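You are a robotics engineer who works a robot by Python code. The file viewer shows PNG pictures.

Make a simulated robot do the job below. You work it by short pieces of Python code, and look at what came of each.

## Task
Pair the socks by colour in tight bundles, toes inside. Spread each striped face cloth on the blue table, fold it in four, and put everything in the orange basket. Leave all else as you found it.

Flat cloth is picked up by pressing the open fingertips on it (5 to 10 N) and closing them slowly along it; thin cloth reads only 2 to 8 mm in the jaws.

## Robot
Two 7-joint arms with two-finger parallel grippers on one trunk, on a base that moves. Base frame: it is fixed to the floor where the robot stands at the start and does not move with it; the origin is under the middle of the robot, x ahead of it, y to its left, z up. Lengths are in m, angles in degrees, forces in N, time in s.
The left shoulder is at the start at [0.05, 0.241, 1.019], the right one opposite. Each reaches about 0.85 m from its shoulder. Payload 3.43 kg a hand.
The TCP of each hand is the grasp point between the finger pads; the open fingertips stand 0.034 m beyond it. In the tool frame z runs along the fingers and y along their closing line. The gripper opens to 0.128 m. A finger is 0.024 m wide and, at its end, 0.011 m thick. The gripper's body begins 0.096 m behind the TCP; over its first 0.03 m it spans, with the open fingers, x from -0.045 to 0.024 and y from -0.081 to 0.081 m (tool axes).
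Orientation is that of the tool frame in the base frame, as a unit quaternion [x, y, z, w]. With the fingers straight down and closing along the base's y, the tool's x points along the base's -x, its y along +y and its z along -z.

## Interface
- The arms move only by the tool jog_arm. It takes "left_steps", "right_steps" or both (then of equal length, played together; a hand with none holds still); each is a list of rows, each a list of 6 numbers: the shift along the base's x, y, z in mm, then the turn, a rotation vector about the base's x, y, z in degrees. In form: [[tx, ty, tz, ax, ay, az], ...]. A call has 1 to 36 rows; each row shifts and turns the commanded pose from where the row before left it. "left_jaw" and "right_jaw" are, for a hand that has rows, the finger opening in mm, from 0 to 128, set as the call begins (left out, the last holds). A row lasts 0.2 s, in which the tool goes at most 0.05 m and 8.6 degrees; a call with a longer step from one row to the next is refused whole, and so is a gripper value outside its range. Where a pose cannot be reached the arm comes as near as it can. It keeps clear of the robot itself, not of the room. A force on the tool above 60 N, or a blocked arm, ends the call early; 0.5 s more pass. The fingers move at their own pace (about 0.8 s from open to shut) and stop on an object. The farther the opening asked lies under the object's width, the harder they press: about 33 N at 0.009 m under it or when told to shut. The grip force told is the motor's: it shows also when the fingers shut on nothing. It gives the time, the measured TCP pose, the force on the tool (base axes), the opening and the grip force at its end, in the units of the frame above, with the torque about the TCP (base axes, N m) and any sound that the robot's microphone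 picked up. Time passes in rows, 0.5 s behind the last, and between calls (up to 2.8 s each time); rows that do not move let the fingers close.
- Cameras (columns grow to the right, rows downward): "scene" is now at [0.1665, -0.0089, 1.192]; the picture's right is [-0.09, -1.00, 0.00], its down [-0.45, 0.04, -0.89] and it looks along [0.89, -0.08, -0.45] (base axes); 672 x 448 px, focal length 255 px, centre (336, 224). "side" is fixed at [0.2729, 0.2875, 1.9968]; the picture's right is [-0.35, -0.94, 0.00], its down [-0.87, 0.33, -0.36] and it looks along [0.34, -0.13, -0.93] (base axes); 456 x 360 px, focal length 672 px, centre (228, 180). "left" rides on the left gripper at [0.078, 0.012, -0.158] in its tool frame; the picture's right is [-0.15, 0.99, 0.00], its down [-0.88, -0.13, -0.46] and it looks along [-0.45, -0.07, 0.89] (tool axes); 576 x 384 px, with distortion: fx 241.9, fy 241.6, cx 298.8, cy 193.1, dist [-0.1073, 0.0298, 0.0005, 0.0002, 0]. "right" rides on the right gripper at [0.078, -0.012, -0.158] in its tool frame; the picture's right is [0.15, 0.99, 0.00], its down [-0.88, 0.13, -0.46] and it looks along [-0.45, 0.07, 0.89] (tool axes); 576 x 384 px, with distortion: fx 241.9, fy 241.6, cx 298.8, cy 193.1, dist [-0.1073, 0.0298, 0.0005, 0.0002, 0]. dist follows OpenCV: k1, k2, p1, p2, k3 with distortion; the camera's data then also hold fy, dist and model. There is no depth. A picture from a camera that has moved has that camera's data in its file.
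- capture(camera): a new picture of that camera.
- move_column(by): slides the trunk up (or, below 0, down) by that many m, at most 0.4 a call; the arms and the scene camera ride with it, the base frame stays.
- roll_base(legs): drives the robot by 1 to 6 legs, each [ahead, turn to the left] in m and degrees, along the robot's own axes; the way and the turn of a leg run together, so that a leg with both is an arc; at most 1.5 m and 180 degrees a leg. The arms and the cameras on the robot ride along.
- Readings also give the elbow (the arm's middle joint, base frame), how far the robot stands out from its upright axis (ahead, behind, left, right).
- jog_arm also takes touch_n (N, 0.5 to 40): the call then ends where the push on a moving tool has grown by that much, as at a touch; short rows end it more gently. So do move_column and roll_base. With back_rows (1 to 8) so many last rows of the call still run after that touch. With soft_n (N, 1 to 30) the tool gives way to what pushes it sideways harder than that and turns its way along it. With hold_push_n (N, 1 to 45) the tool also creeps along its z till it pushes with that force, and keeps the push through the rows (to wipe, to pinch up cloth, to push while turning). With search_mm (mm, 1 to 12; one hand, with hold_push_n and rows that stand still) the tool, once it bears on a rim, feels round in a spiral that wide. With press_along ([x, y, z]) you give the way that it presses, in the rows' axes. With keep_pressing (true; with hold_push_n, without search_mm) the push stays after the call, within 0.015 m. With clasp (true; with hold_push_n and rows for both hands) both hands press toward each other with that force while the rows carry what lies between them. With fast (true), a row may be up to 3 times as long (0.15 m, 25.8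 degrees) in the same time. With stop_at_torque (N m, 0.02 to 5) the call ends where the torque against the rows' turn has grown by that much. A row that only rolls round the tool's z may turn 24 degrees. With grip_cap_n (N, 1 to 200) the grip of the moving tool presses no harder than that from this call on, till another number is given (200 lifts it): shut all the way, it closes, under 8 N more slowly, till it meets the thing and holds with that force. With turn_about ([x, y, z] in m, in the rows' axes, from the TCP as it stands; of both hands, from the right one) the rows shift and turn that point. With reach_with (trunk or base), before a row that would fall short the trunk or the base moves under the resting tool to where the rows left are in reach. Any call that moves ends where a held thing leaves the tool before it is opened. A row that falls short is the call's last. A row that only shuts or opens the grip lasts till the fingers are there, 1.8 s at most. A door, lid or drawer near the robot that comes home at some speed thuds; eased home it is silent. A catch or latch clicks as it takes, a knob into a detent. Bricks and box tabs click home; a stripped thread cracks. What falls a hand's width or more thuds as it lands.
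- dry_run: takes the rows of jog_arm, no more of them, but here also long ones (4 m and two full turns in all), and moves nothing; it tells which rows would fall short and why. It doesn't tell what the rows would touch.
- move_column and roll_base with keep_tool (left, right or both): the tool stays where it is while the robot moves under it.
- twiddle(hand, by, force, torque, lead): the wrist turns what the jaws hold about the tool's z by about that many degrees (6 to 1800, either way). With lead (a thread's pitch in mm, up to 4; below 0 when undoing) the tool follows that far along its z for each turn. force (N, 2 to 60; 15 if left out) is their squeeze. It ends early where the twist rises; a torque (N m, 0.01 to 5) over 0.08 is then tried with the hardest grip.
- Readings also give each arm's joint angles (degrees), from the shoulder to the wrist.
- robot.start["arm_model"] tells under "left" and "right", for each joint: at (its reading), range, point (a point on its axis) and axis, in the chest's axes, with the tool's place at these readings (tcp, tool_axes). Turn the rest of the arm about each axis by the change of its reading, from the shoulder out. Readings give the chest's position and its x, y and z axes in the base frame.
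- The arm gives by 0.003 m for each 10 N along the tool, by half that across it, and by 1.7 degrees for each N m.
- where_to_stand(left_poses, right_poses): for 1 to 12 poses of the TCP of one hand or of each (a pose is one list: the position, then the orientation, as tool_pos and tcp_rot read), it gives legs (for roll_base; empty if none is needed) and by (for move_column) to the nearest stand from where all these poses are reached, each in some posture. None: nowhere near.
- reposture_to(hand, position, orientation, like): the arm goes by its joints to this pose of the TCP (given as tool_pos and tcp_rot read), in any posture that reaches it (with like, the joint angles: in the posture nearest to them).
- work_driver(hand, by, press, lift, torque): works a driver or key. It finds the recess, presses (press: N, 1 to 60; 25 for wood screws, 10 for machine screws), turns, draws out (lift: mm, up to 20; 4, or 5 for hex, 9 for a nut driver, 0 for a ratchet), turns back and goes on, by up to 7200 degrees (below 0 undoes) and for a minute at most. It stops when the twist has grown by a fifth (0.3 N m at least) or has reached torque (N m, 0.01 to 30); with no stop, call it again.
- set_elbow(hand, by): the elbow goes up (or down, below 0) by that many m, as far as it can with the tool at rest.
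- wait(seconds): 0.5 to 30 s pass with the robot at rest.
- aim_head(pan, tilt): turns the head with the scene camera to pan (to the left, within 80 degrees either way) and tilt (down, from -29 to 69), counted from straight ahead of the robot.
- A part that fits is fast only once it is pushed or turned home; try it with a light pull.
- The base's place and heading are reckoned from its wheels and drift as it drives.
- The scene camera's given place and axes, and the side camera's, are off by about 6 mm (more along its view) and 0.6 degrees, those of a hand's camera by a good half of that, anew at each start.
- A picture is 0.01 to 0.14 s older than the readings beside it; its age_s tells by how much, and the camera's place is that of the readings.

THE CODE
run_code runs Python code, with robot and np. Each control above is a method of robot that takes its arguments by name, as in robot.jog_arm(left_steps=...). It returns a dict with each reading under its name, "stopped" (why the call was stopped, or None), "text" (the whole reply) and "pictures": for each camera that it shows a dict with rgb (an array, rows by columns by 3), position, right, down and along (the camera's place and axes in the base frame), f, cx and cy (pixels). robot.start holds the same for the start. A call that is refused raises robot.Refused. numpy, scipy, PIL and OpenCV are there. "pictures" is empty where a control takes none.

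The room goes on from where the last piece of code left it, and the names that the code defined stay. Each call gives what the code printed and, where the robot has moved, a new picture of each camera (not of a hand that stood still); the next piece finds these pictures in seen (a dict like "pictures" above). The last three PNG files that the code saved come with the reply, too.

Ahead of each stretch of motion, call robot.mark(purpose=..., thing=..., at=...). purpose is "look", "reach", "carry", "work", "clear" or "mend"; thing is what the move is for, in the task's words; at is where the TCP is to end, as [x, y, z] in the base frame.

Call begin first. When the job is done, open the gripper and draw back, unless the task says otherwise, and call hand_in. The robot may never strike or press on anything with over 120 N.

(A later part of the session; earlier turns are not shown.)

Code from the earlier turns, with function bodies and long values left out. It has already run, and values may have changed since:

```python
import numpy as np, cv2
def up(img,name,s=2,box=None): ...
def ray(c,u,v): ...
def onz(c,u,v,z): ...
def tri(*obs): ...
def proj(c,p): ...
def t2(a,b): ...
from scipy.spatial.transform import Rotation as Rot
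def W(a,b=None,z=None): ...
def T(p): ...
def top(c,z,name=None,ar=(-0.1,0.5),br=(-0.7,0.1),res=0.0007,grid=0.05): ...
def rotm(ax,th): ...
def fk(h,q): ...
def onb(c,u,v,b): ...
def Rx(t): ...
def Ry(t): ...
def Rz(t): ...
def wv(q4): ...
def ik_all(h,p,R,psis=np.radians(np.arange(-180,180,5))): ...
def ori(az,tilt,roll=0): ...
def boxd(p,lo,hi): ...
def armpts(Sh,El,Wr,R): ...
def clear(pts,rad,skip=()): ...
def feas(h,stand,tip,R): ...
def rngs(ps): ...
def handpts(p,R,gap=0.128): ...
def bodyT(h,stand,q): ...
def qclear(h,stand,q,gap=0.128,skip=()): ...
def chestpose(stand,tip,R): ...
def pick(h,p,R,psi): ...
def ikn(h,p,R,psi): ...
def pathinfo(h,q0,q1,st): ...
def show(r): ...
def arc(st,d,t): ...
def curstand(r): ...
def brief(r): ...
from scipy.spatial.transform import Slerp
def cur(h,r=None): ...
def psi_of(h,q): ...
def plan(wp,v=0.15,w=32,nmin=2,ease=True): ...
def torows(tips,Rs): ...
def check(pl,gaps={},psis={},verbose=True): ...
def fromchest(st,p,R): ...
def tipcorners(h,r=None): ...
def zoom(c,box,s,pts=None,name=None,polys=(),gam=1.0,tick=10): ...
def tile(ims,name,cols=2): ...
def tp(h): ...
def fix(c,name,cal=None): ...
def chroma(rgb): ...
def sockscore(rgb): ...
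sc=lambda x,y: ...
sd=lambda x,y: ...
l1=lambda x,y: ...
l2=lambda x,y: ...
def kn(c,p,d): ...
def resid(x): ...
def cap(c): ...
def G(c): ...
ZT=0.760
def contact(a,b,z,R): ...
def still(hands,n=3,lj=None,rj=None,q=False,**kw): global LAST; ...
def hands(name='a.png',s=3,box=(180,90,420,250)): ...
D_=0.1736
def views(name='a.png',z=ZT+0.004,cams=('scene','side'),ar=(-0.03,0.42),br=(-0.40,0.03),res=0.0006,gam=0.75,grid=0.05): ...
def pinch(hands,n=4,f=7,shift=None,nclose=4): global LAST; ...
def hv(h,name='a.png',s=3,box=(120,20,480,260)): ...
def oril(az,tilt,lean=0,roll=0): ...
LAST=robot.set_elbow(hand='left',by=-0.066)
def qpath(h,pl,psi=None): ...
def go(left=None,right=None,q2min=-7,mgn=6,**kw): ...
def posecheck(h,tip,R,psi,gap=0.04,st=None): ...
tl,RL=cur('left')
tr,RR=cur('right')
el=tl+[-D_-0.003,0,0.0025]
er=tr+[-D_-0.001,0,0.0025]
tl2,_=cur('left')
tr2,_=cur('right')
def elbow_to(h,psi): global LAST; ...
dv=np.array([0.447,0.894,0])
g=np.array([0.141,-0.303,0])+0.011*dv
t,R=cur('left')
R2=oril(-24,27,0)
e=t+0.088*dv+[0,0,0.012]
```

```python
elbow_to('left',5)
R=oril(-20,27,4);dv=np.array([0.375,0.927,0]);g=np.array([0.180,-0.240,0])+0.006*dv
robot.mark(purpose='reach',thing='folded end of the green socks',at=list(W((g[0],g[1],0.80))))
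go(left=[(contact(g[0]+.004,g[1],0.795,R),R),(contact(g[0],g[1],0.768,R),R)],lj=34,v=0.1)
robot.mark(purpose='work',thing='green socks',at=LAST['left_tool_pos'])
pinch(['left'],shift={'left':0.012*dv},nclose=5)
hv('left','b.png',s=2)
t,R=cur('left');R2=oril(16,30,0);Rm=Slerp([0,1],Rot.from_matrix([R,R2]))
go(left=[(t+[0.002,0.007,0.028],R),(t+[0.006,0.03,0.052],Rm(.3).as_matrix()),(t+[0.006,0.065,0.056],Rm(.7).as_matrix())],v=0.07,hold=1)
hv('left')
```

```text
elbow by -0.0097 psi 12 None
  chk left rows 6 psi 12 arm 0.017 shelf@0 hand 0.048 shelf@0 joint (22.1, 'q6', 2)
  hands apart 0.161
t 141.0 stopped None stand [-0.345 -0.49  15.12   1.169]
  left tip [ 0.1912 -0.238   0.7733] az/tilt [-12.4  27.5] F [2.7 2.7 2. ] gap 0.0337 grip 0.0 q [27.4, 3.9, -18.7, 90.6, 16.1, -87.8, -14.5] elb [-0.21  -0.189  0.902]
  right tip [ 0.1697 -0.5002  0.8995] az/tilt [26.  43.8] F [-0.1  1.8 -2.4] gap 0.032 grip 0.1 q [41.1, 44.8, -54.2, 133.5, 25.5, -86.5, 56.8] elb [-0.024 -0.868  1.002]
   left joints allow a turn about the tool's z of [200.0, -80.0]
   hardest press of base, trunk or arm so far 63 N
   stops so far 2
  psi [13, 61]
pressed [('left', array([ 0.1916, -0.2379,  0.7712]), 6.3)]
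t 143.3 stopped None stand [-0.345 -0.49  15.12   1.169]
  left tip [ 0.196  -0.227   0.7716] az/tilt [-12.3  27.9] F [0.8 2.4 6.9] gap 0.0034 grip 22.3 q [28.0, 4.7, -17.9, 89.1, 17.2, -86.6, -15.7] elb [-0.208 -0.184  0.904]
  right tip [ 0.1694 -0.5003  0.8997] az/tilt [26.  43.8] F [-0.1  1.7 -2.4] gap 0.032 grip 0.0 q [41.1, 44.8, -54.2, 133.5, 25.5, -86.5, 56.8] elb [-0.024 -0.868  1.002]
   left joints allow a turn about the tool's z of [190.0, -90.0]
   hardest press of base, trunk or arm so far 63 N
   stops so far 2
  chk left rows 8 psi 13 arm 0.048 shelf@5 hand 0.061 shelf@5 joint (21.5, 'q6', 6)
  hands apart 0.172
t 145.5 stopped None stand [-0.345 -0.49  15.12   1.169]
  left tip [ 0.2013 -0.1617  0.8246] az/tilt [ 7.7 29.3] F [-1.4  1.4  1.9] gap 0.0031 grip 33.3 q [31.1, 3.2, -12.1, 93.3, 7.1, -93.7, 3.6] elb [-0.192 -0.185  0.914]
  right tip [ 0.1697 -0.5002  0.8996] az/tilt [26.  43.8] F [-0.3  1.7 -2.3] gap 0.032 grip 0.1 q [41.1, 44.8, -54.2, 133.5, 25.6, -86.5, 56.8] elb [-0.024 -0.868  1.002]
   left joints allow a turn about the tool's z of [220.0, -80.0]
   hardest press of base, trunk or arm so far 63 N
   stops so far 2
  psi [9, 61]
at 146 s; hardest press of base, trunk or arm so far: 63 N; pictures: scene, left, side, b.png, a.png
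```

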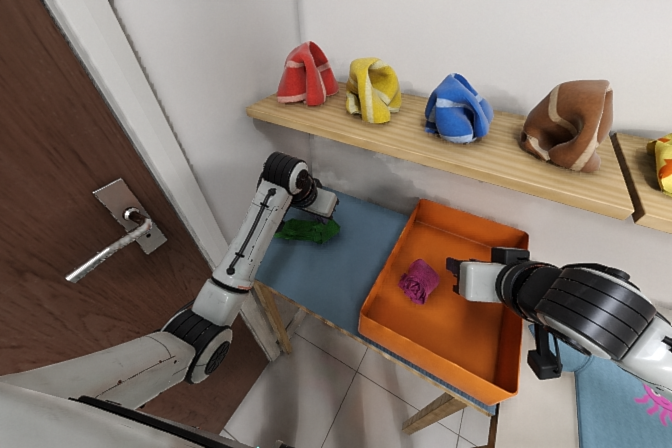

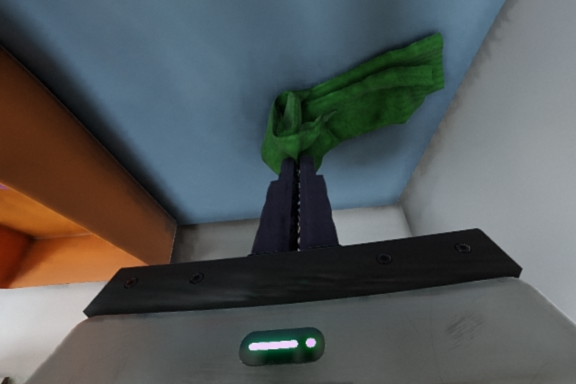

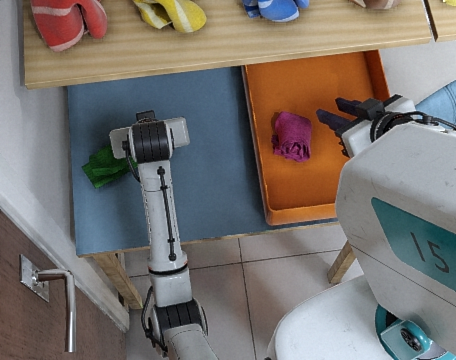

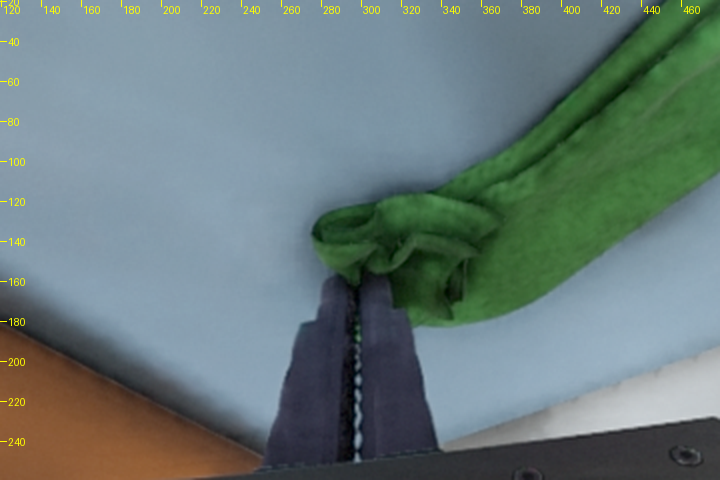

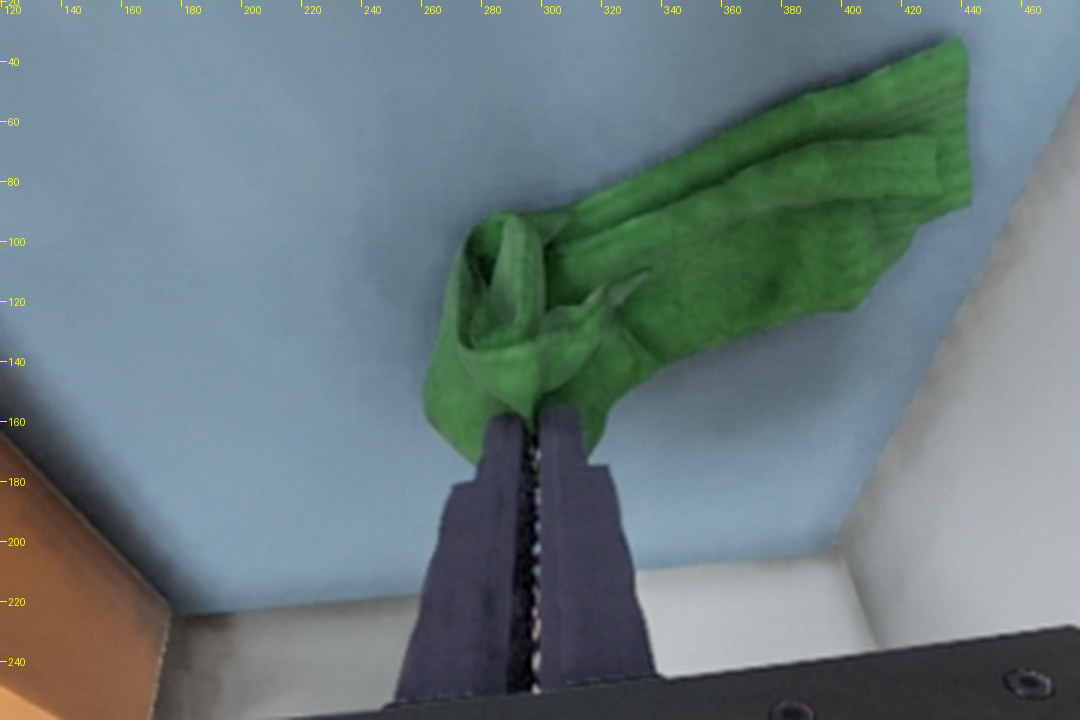

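```python
tile([zoom(cap('scene'),(280,205,350,255),12,gam=.55),zoom(cap('right'),(410,125,530,215),7,gam=.55),zoom(cap('left'),(245,75,365,185),7,gam=.55)],'a.png')
```

```text
at 146 s; hardest press of base, trunk or arm so far: 63 N; pictures: a.png
```

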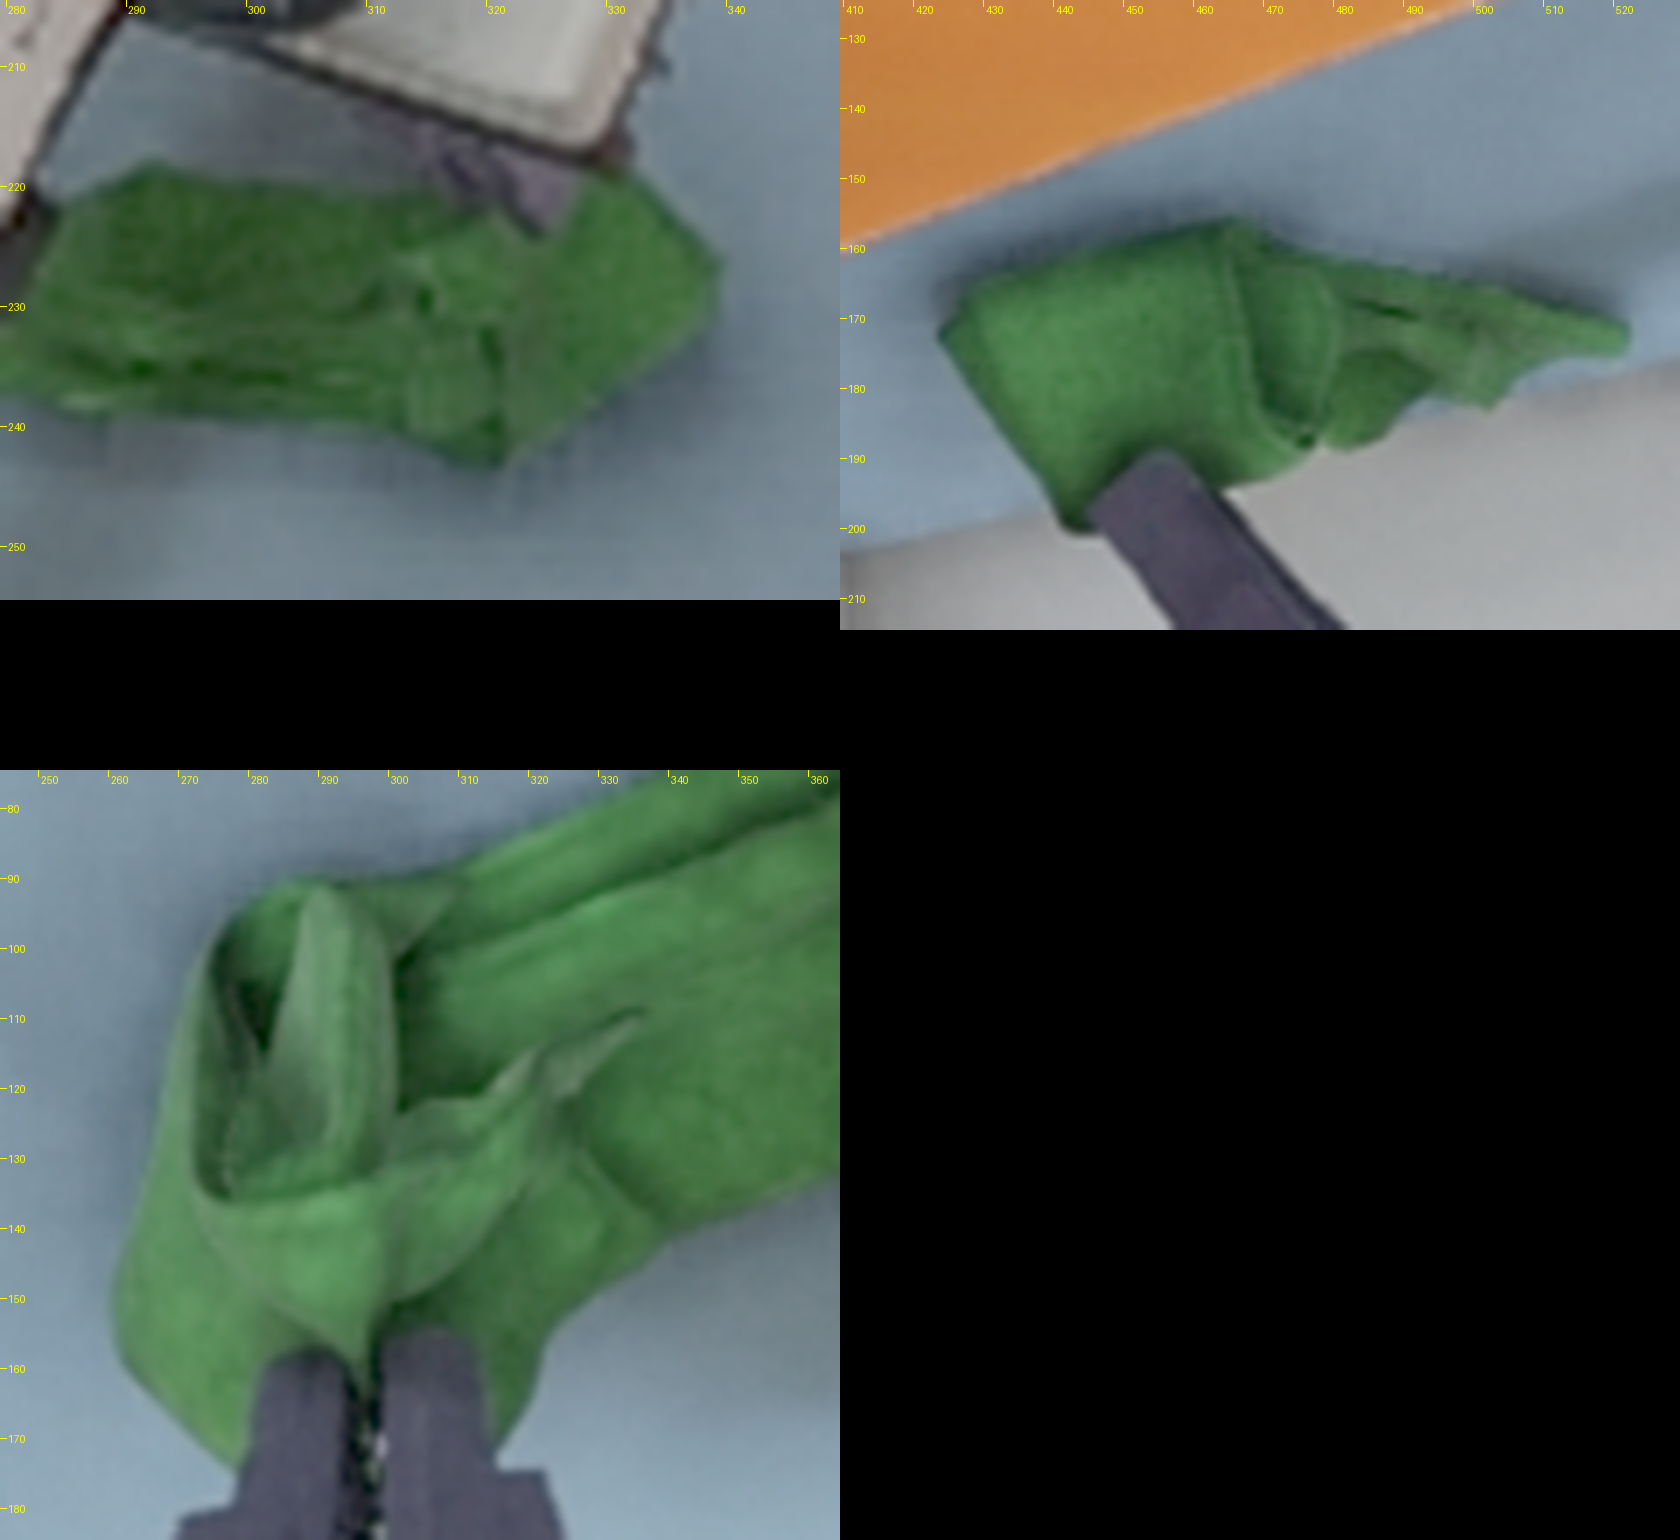

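```python
t,R=cur('left')
wp=[(t+[-0.002,0.006,-0.02],oril(12,30,-10)),(t+[-0.008,0.03,-0.03],oril(18,31,-10)),(contact(0.178,-0.108,0.777,oril(22,31,-5)),oril(22,31,-5))]
go(left=wp,v=0.05,hold=1)
hv('left')
```

```text
chk left rows 9 psi 9 arm 0.050 handle@5 hand 0.047 wall@9 joint (21.3, 'q6', 0)
  hands apart 0.215
t 148.1 stopped None stand [-0.345 -0.49  15.12   1.169]
  left tip [ 0.1862 -0.1042  0.7824] az/tilt [13.5 31.4] F [1.6 1.1 1.7] gap 0.0027 grip 33.0 q [24.6, 3.7, -4.3, 92.5, 4.0, -85.4, 12.8] elb [-0.222 -0.188  0.896]
  right tip [ 0.1696 -0.5002  0.8996] az/tilt [26.  43.8] F [-0.3  1.8 -2.3] gap 0.032 grip 0.2 q [41.1, 44.8, -54.2, 133.5, 25.5, -86.5, 56.8] elb [-0.024 -0.868  1.002]
   left joints allow a turn about the tool's z of [240.0, -80.0]
   hardest press of base, trunk or arm so far 63 N
   stops so far 2
  psi [5, 61]
at 148 s; hardest press of base, trunk or arm so far: 63 N; pictures: scene, left, side, a.png
```

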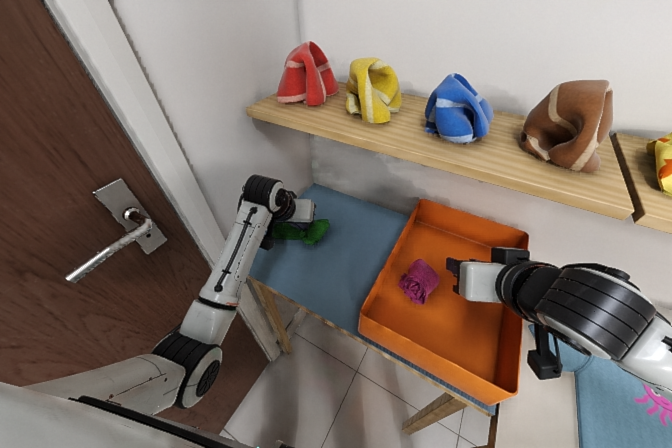

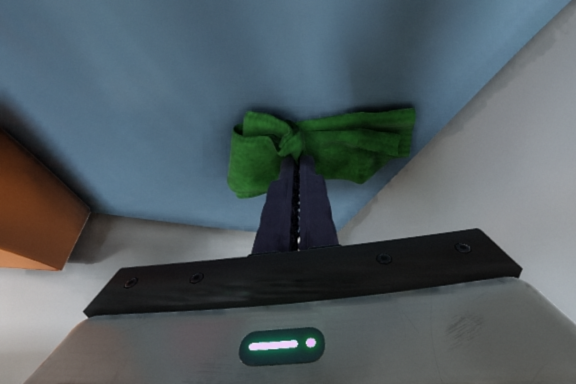

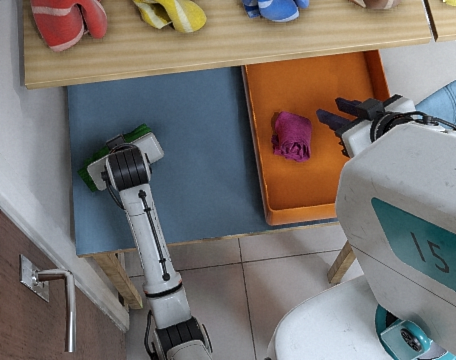

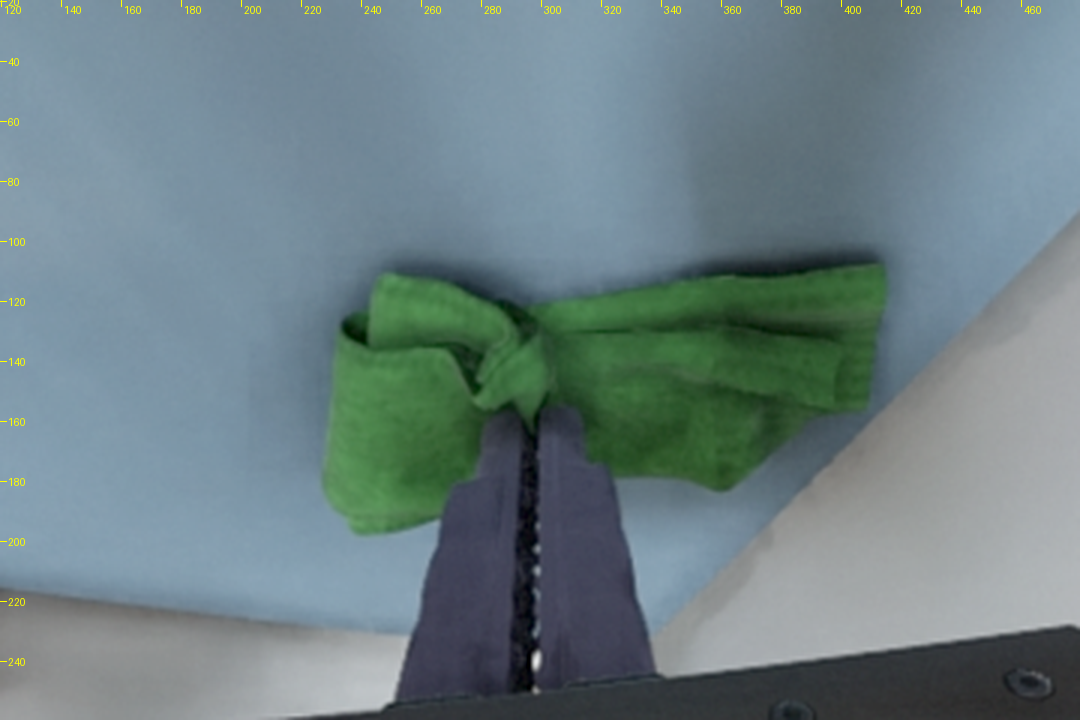

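```python
t,R=cur('left');dv=np.array([-0.37,0.93,0])
robot.mark(purpose='clear',thing='green socks',at=list(W(t+[0.03,-0.03,0.06])))
go(left=[(t+0.008*dv,R)],lj=20,v=0.025,hold=1,quiet=True)
go(left=[(t+0.016*dv+[0,0,0.006],R),(t+0.018*dv+[0,0,0.03],R),(t+[0.025,-0.025,0.055],ori(12,33))],v=0.08,hold=2)
hv('left',box=(120,0,480,240));views('c.png',ar=(0.05,0.3),cams=('scene','left'),z=ZT+0.012)
```

```text
chk left rows 7 psi 6 arm 0.040 handle@3 hand 0.030 wall@3 joint (23.1, 'q6', 5)
  hands apart 0.238
t 151.6 stopped None stand [-0.345 -0.49  15.12   1.169]
  left tip [ 0.2117 -0.1289  0.8379] az/tilt [12.8 32.9] F [0.4 2.6 0. ] gap 0.0197 grip 0.1 q [31.6, 4.0, -9.6, 93.2, 5.0, -91.0, 7.2] elb [-0.191 -0.18   0.915]
  right tip [ 0.1697 -0.5001  0.8996] az/tilt [26.  43.8] F [-0.3  1.8 -2.3] gap 0.032 grip 0.2 q [41.1, 44.8, -54.2, 133.5, 25.5, -86.5, 56.8] elb [-0.024 -0.868  1.002]
   left joints allow a turn about the tool's z of [220.0, -80.0]
   hardest press of base, trunk or arm so far 63 N
   stops so far 2
  psi [9, 61]
at 152 s; hardest press of base, trunk or arm so far: 63 N; pictures: scene, left, side, a.png, c.png
```

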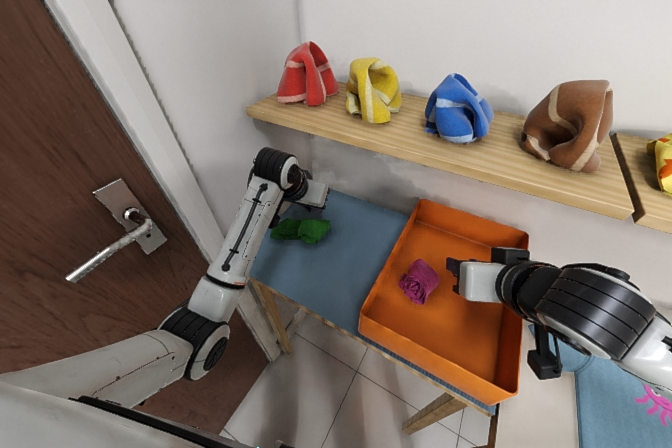

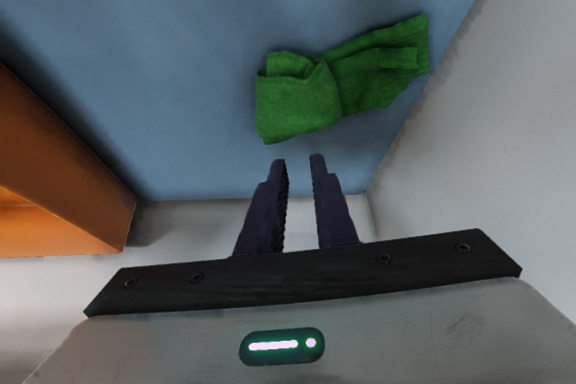

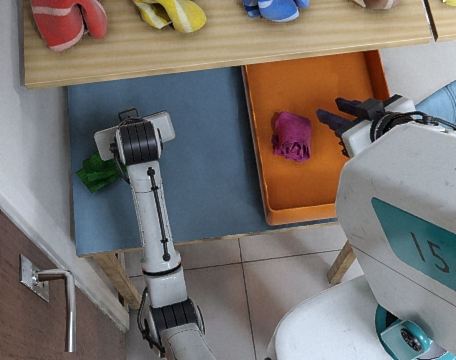

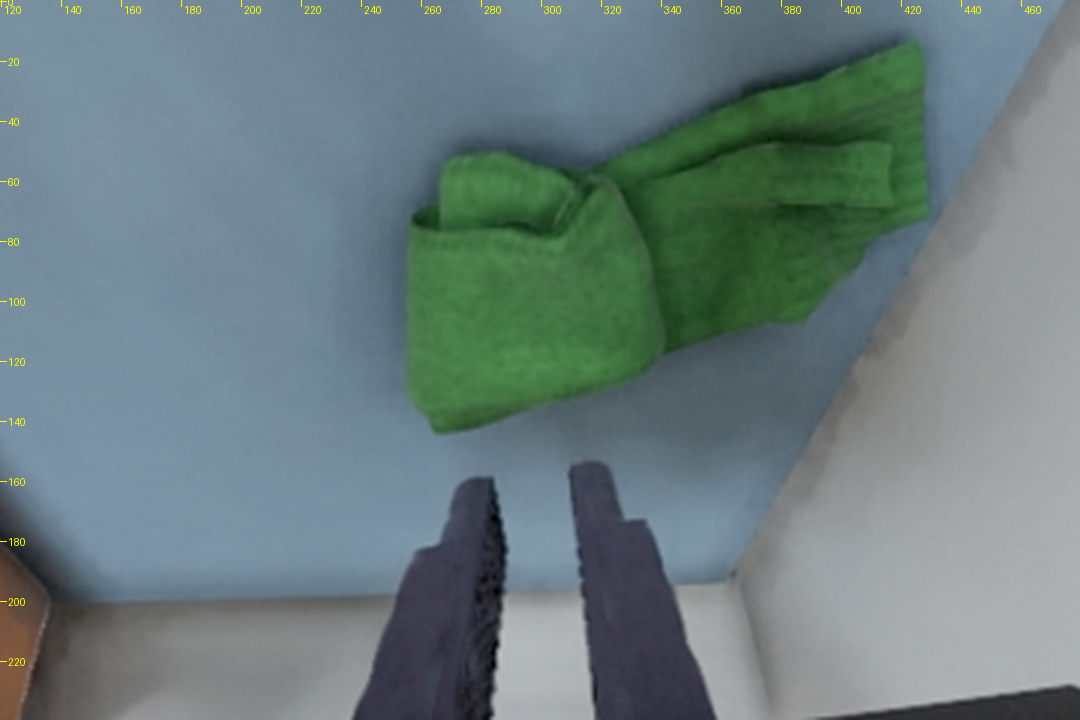

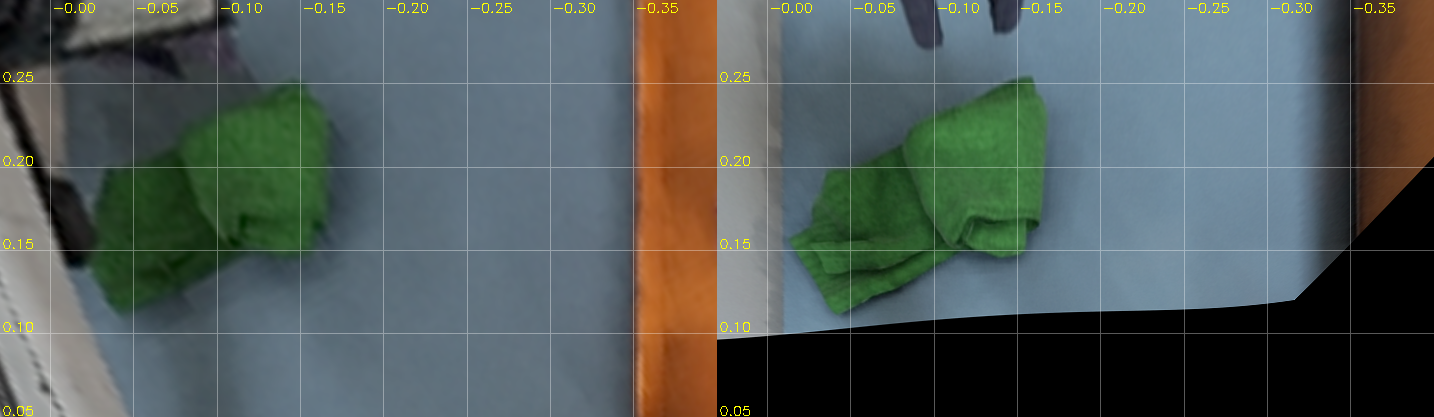

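```python
R=oril(6,28,4);dv=np.array([-0.1,0.995,0]);g=np.array([0.198,-0.163,0])+0.009*dv
robot.mark(purpose='reach',thing='folded end of the green socks',at=list(W((g[0],g[1],0.80))))
go(left=[(contact(g[0]+.003,g[1],0.798,R),R),(contact(g[0],g[1],0.768,R),R)],lj=42,v=0.1)
robot.mark(purpose='work',thing='green socks',at=LAST['left_tool_pos'])
pinch(['left'],shift={'left':0.014*dv},nclose=5)
hv('left','b.png',s=2)
t,R=cur('left');R2=oril(16,30,-2);Rm=Slerp([0,1],Rot.from_matrix([R,R2]))
go(left=[(t+[0.002,-0.03,0.01],R),(t+[0.004,-0.075,0.022],R),(t+[0.0,-0.068,0.048],Rm(.3).as_matrix()),(t+[-0.012,-0.025,0.06],Rm(.7).as_matrix())],v=0.08,hold=1)
hv('left')
```

```text
chk left rows 5 psi 9 arm 0.044 shelf@3 hand 0.055 shelf@0 joint (23.9, 'q6', 2)
  hands apart 0.218
t 152.9 stopped None stand [-0.345 -0.49  15.115  1.169]
  left tip [ 0.2067 -0.1538  0.7745] az/tilt [13.4 28.7] F [1.2 0.9 4.8] gap 0.0418 grip 0.1 q [29.2, 3.5, -14.2, 86.5, 4.3, -86.0, 4.0] elb [-0.201 -0.187  0.908]
  right tip [ 0.1696 -0.5003  0.8997] az/tilt [26.  43.8] F [-0.3  1.7 -2.3] gap 0.032 grip 0.0 q [41.1, 44.8, -54.2, 133.5, 25.5, -86.5, 56.8] elb [-0.024 -0.868  1.002]
   left joints allow a turn about the tool's z of [220.0, -90.0]
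   hardest press of base, trunk or arm so far 63 N
   stops so far 2
  psi [10, 61]
pressed [('left', array([ 0.2073, -0.1536,  0.7736]), 7.2)]
t 155.6 stopped None stand [-0.345 -0.49  15.12   1.169]
  left tip [ 0.2059 -0.1393  0.7741] az/tilt [12.8 28.7] F [-0.9  2.   5.6] gap 0.0058 grip 16.2 q [29.3, 4.9, -12.9, 86.1, 6.1, -85.3, 2.3] elb [-0.203 -0.179  0.909]
  right tip [ 0.1694 -0.5004  0.8998] az/tilt [25.9 44. ] F [-0.5  1.6 -2.2] gap 0.032 grip 0.0 q [41.1, 44.8, -54.2, 133.5, 25.5, -86.5, 56.8] elb [-0.024 -0.868  1.002]
   left joints allow a turn about the tool's z of [220.0, -100.0]
   hardest press of base, trunk or arm so far 63 N
   stops so far 2
  chk left rows 11 psi 11 arm 0.044 shelf@7 hand 0.057 shelf@10 joint (18.9, 'q6', 10)
  hands apart 0.161
t 158.2 stopped None stand [-0.345 -0.49  15.12   1.169]
  left tip [ 0.1925 -0.1652  0.83  ] az/tilt [12.5 29.4] F [0.5 2.  1. ] gap 0.0051 grip 31.2 q [29.9, 0.7, -11.8, 96.0, 2.1, -96.0, 10.5] elb [-0.194 -0.2    0.91 ]
  right tip [ 0.1697 -0.5003  0.8995] az/tilt [26.  43.8] F [-0.3  1.7 -2.3] gap 0.032 grip 0.1 q [41.1, 44.8, -54.2, 133.5, 25.6, -86.5, 56.8] elb [-0.024 -0.868  1.002]
   left joints allow a turn about the tool's z of [230.0, -70.0]
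   hardest press of base, trunk or arm so far 63 N
   stops so far 2
  psi [7, 61]
at 159 s; hardest press of base, trunk or arm so far: 63 N; pictures: scene, left, side, b.png, a.png
```

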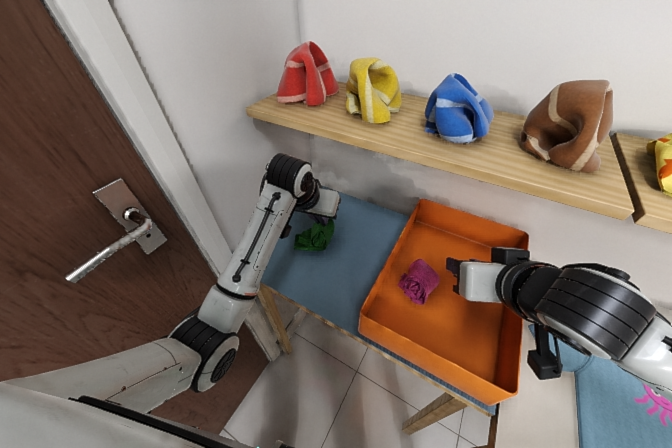

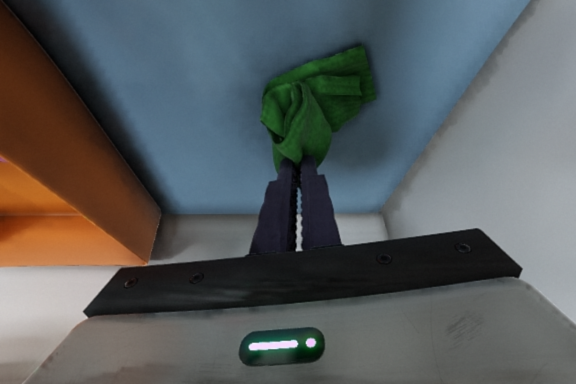

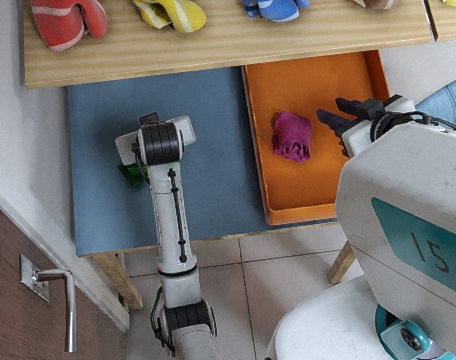

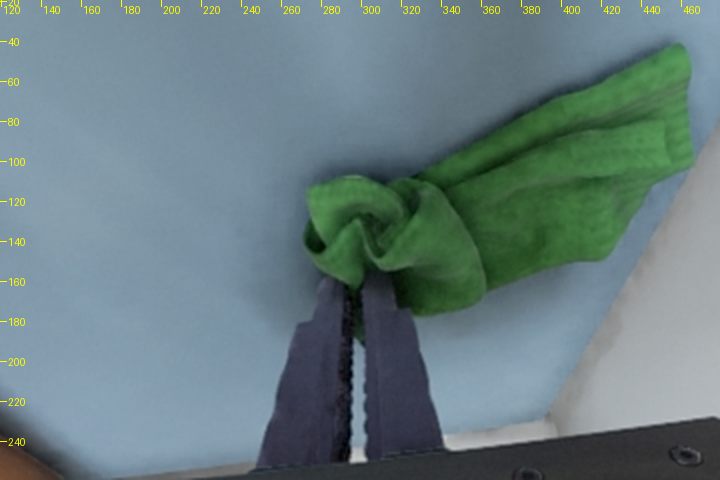

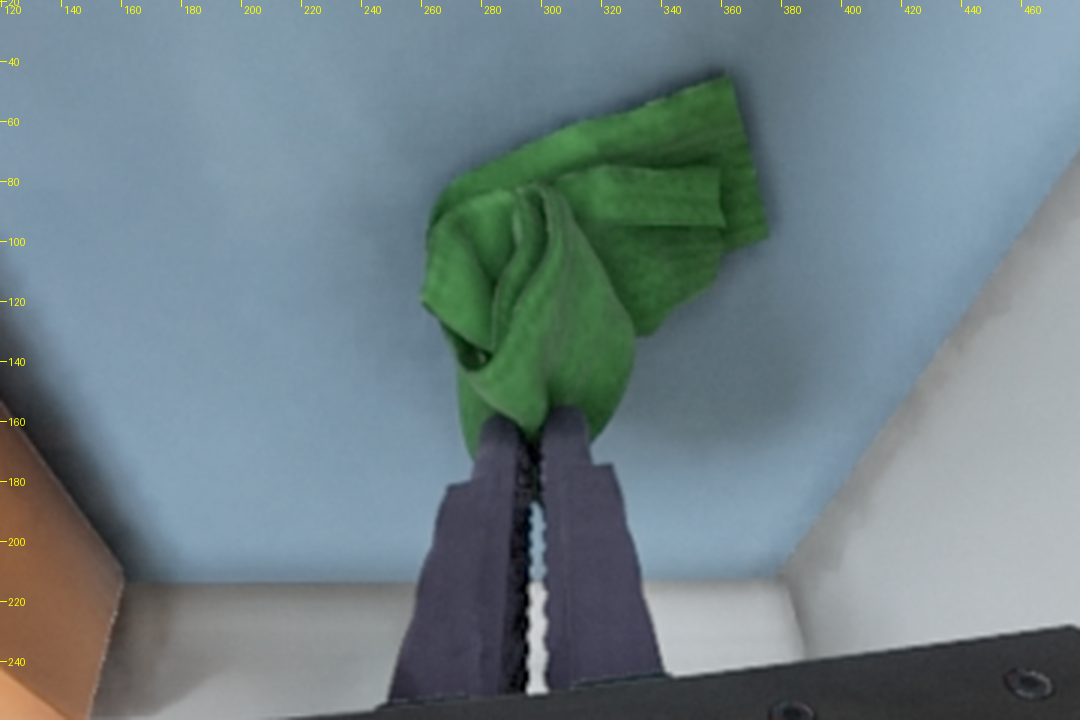

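```python
cl=cap('left');print([T(onz(cl,*uv,0.764))[:2] for uv in[(362,45),(375,98),(334,131),(266,85)]])
t,R=cur('left');R2=oril(28,31,-5);dv=np.array([-0.45,0.89,0])
e=contact(0.152,-0.108,0.780,R2)
go(left=[(t+[-0.014,0.03,-0.008],oril(23,31,-4)),(e-0.006*dv+[0,0,0.016],R2),(e,R2)],v=0.06,hold=1)
hv('left','b.png',s=2)
t,R=cur('left')
robot.mark(purpose='clear',thing='green socks',at=list(W(t+[0.02,-0.02,0.06])))
go(left=[(t+0.009*dv,R)],lj=22,v=0.03,hold=1,quiet=True)
go(left=[(t+0.014*dv+[0,0,0.025],R),(t+[0.022,-0.015,0.06],ori(22,33))],v=0.08,hold=2)
hv('left',box=(120,0,480,240));views('c.png',ar=(0.05,0.3),cams=('scene','left'),z=ZT+0.015)
```

```text
[array([ 0.116 , -0.1194]), array([ 0.163 , -0.0916]), array([ 0.2069, -0.1221]), array([ 0.1568, -0.1942])]
  chk left rows 9 psi 7 arm 0.054 shelf@0 hand 0.055 wall@9 joint (19.0, 'q6', 0)
  hands apart 0.203
t 160.8 stopped None stand [-0.345 -0.49  15.12   1.169]
  left tip [ 0.1597 -0.1032  0.7853] az/tilt [19.8 31.2] F [0.9 0.8 1.7] gap 0.0048 grip 30.8 q [20.8, 2.9, -4.5, 98.9, -0.5, -88.6, 18.4] elb [-0.239 -0.197  0.886]
  right tip [ 0.1696 -0.5003  0.8996] az/tilt [26.  43.8] F [-0.4  1.8 -2.3] gap 0.032 grip 0.0 q [41.1, 44.8, -54.2, 133.5, 25.5, -86.5, 56.8] elb [-0.024 -0.868  1.002]
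   left joints allow a turn about the tool's z of [250.0, -60.0]
   hardest press of base, trunk or arm so far 63 N
   stops so far 2
  psi [5, 61]
  chk left rows 6 psi 5 arm 0.050 handle@2 hand 0.042 wall@2 joint (19.3, 'q6', 6)
  hands apart 0.232
t 163.8 stopped None stand [-0.345 -0.49  15.12   1.169]
  left tip [ 0.1824 -0.1185  0.8452] az/tilt [22.4 32.9] F [-1.8  0.5  1.1] gap 0.0218 grip 0.2 q [28.5, 2.8, -9.4, 99.8, -1.8, -95.9, 15.1] elb [-0.204 -0.19   0.906]
  right tip [ 0.1697 -0.5002  0.8996] az/tilt [26.  43.8] F [-0.3  1.8 -2.3] gap 0.032 grip 0.2 q [41.1, 44.8, -54.2, 133.5, 25.5, -86.5, 56.8] elb [-0.024 -0.868  1.002]
   left joints allow a turn about the tool's z of [240.0, -80.0]
   hardest press of base, trunk or arm so far 63 N
   stops so far 2
  psi [7, 61]
at 164 s; hardest press of base, trunk or arm so far: 63 N; pictures: scene, left, side, b.png, a.png, c.png
```

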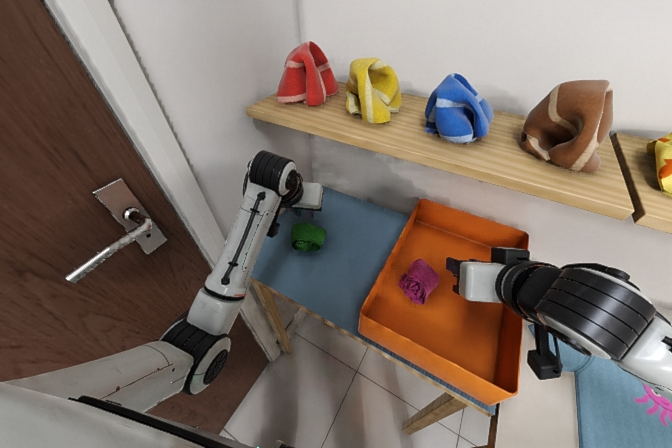

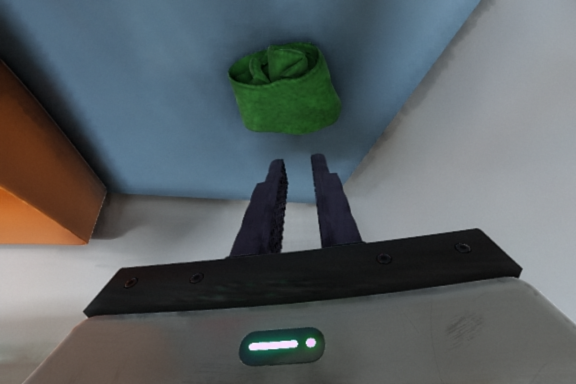

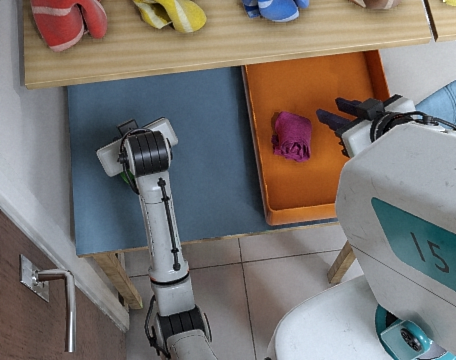

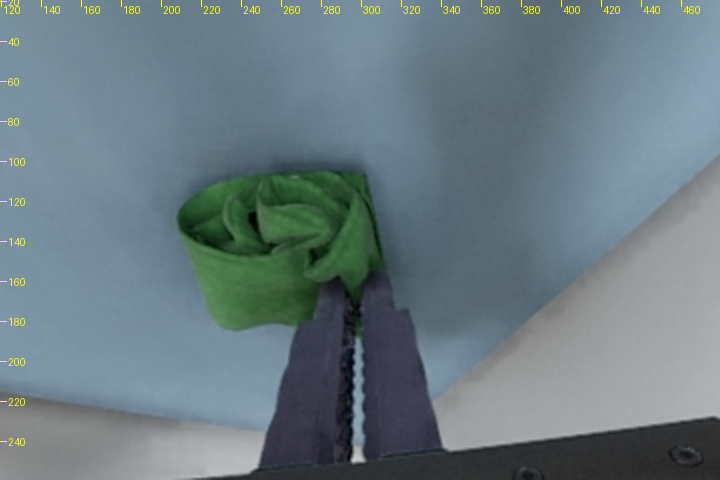

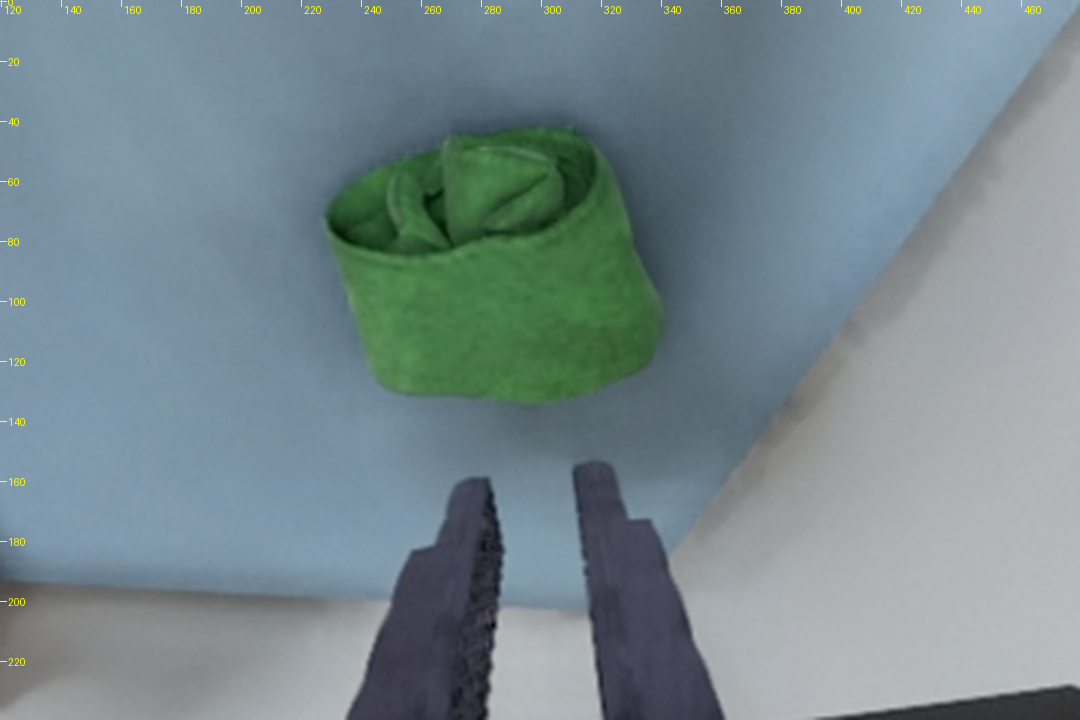

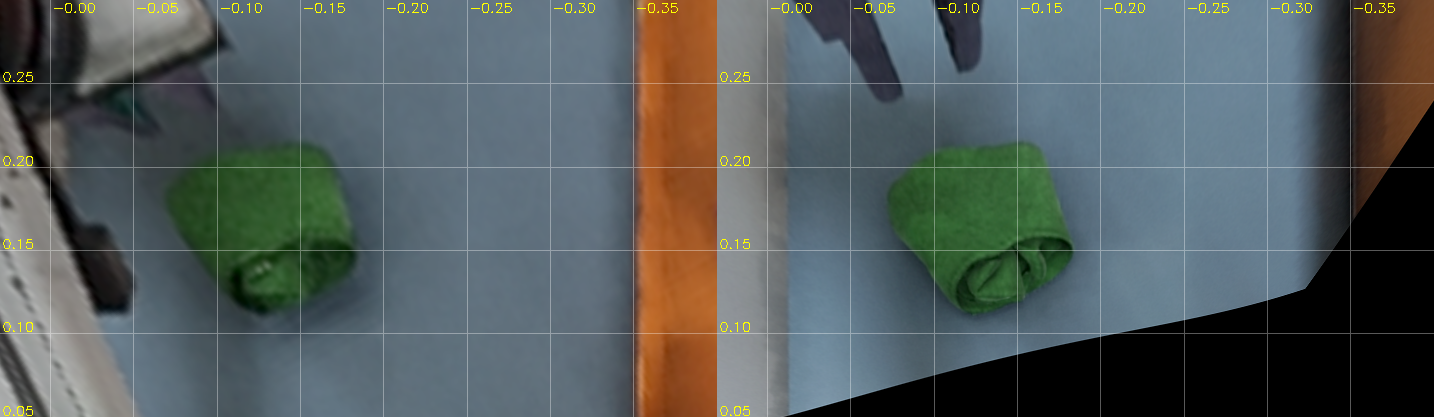

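```python
R=ori(24,30);g=np.array([0.153,-0.134])
robot.mark(purpose='reach',thing='green bundle',at=list(W((g[0],g[1],0.795))))
go(left=[(contact(g[0]+.004,g[1],0.815,R),R),(contact(g[0],g[1],0.7615,R),R)],lj=112,v=0.08,hold=1)
t,R=cur('left')
go(left=[(t,R)],lj=30,hold=7,quiet=True);brief(LAST);hv('left',s=2)
cs=cap('scene');cd=cap('side')
tile([zoom(cs,(265,25,415,135),8,gam=.8),zoom(cs,(415,60,625,185),6,gam=.8)],'b.png',cols=1)
zoom(cd,(10,0,420,70),4,name='c.png',tick=20)
```

```text
chk left rows 7 psi 7 arm 0.065 shelf@0 hand 0.053 shelf@0 joint (18.1, 'q6', 2)
  hands apart 0.222
t 165.7 stopped None stand [-0.345 -0.49  15.12   1.169]
  left tip [ 0.1603 -0.1297  0.7662] az/tilt [23.7 29.9] F [-0.2  0.4  1.6] gap 0.1122 grip 0.0 q [20.4, 2.1, -10.1, 96.7, -3.7, -88.0, 18.4] elb [-0.239 -0.203  0.885]
  right tip [ 0.1697 -0.5002  0.8996] az/tilt [26.  43.8] F [-0.3  1.7 -2.3] gap 0.032 grip 0.1 q [41.1, 44.8, -54.2, 133.5, 25.6, -86.5, 56.8] elb [-0.024 -0.868  1.002]
   left joints allow a turn about the tool's z of [280.0, -50.0]
   hardest press of base, trunk or arm so far 63 N
   stops so far 2
  psi [6, 61]
t 170.5 stopped None stand [-0.345 -0.49  15.12   1.169]
  left tip [ 0.1608 -0.1303  0.767 ] az/tilt [23.5 30. ] F [-0.4  0.5  2.6] gap 0.0296 grip 2.1 q [20.4, 2.1, -10.1, 96.8, -3.7, -88.0, 18.4] elb [-0.239 -0.203  0.885]
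  right tip [ 0.1696 -0.5002  0.8996] az/tilt [26.  43.8] F [-0.3  1.8 -2.3] gap 0.032 grip 0.0 q [41.1, 44.8, -54.2, 133.5, 25.5, -86.5, 56.8] elb [-0.024 -0.868  1.002]
   left joints allow a turn about the tool's z of [280.0, -50.0]
   hardest press of base, trunk or arm so far 63 N
   stops so far 2
at 171 s; hardest press of base, trunk or arm so far: 63 N; pictures: scene, left, side, a.png, b.png, c.png
```

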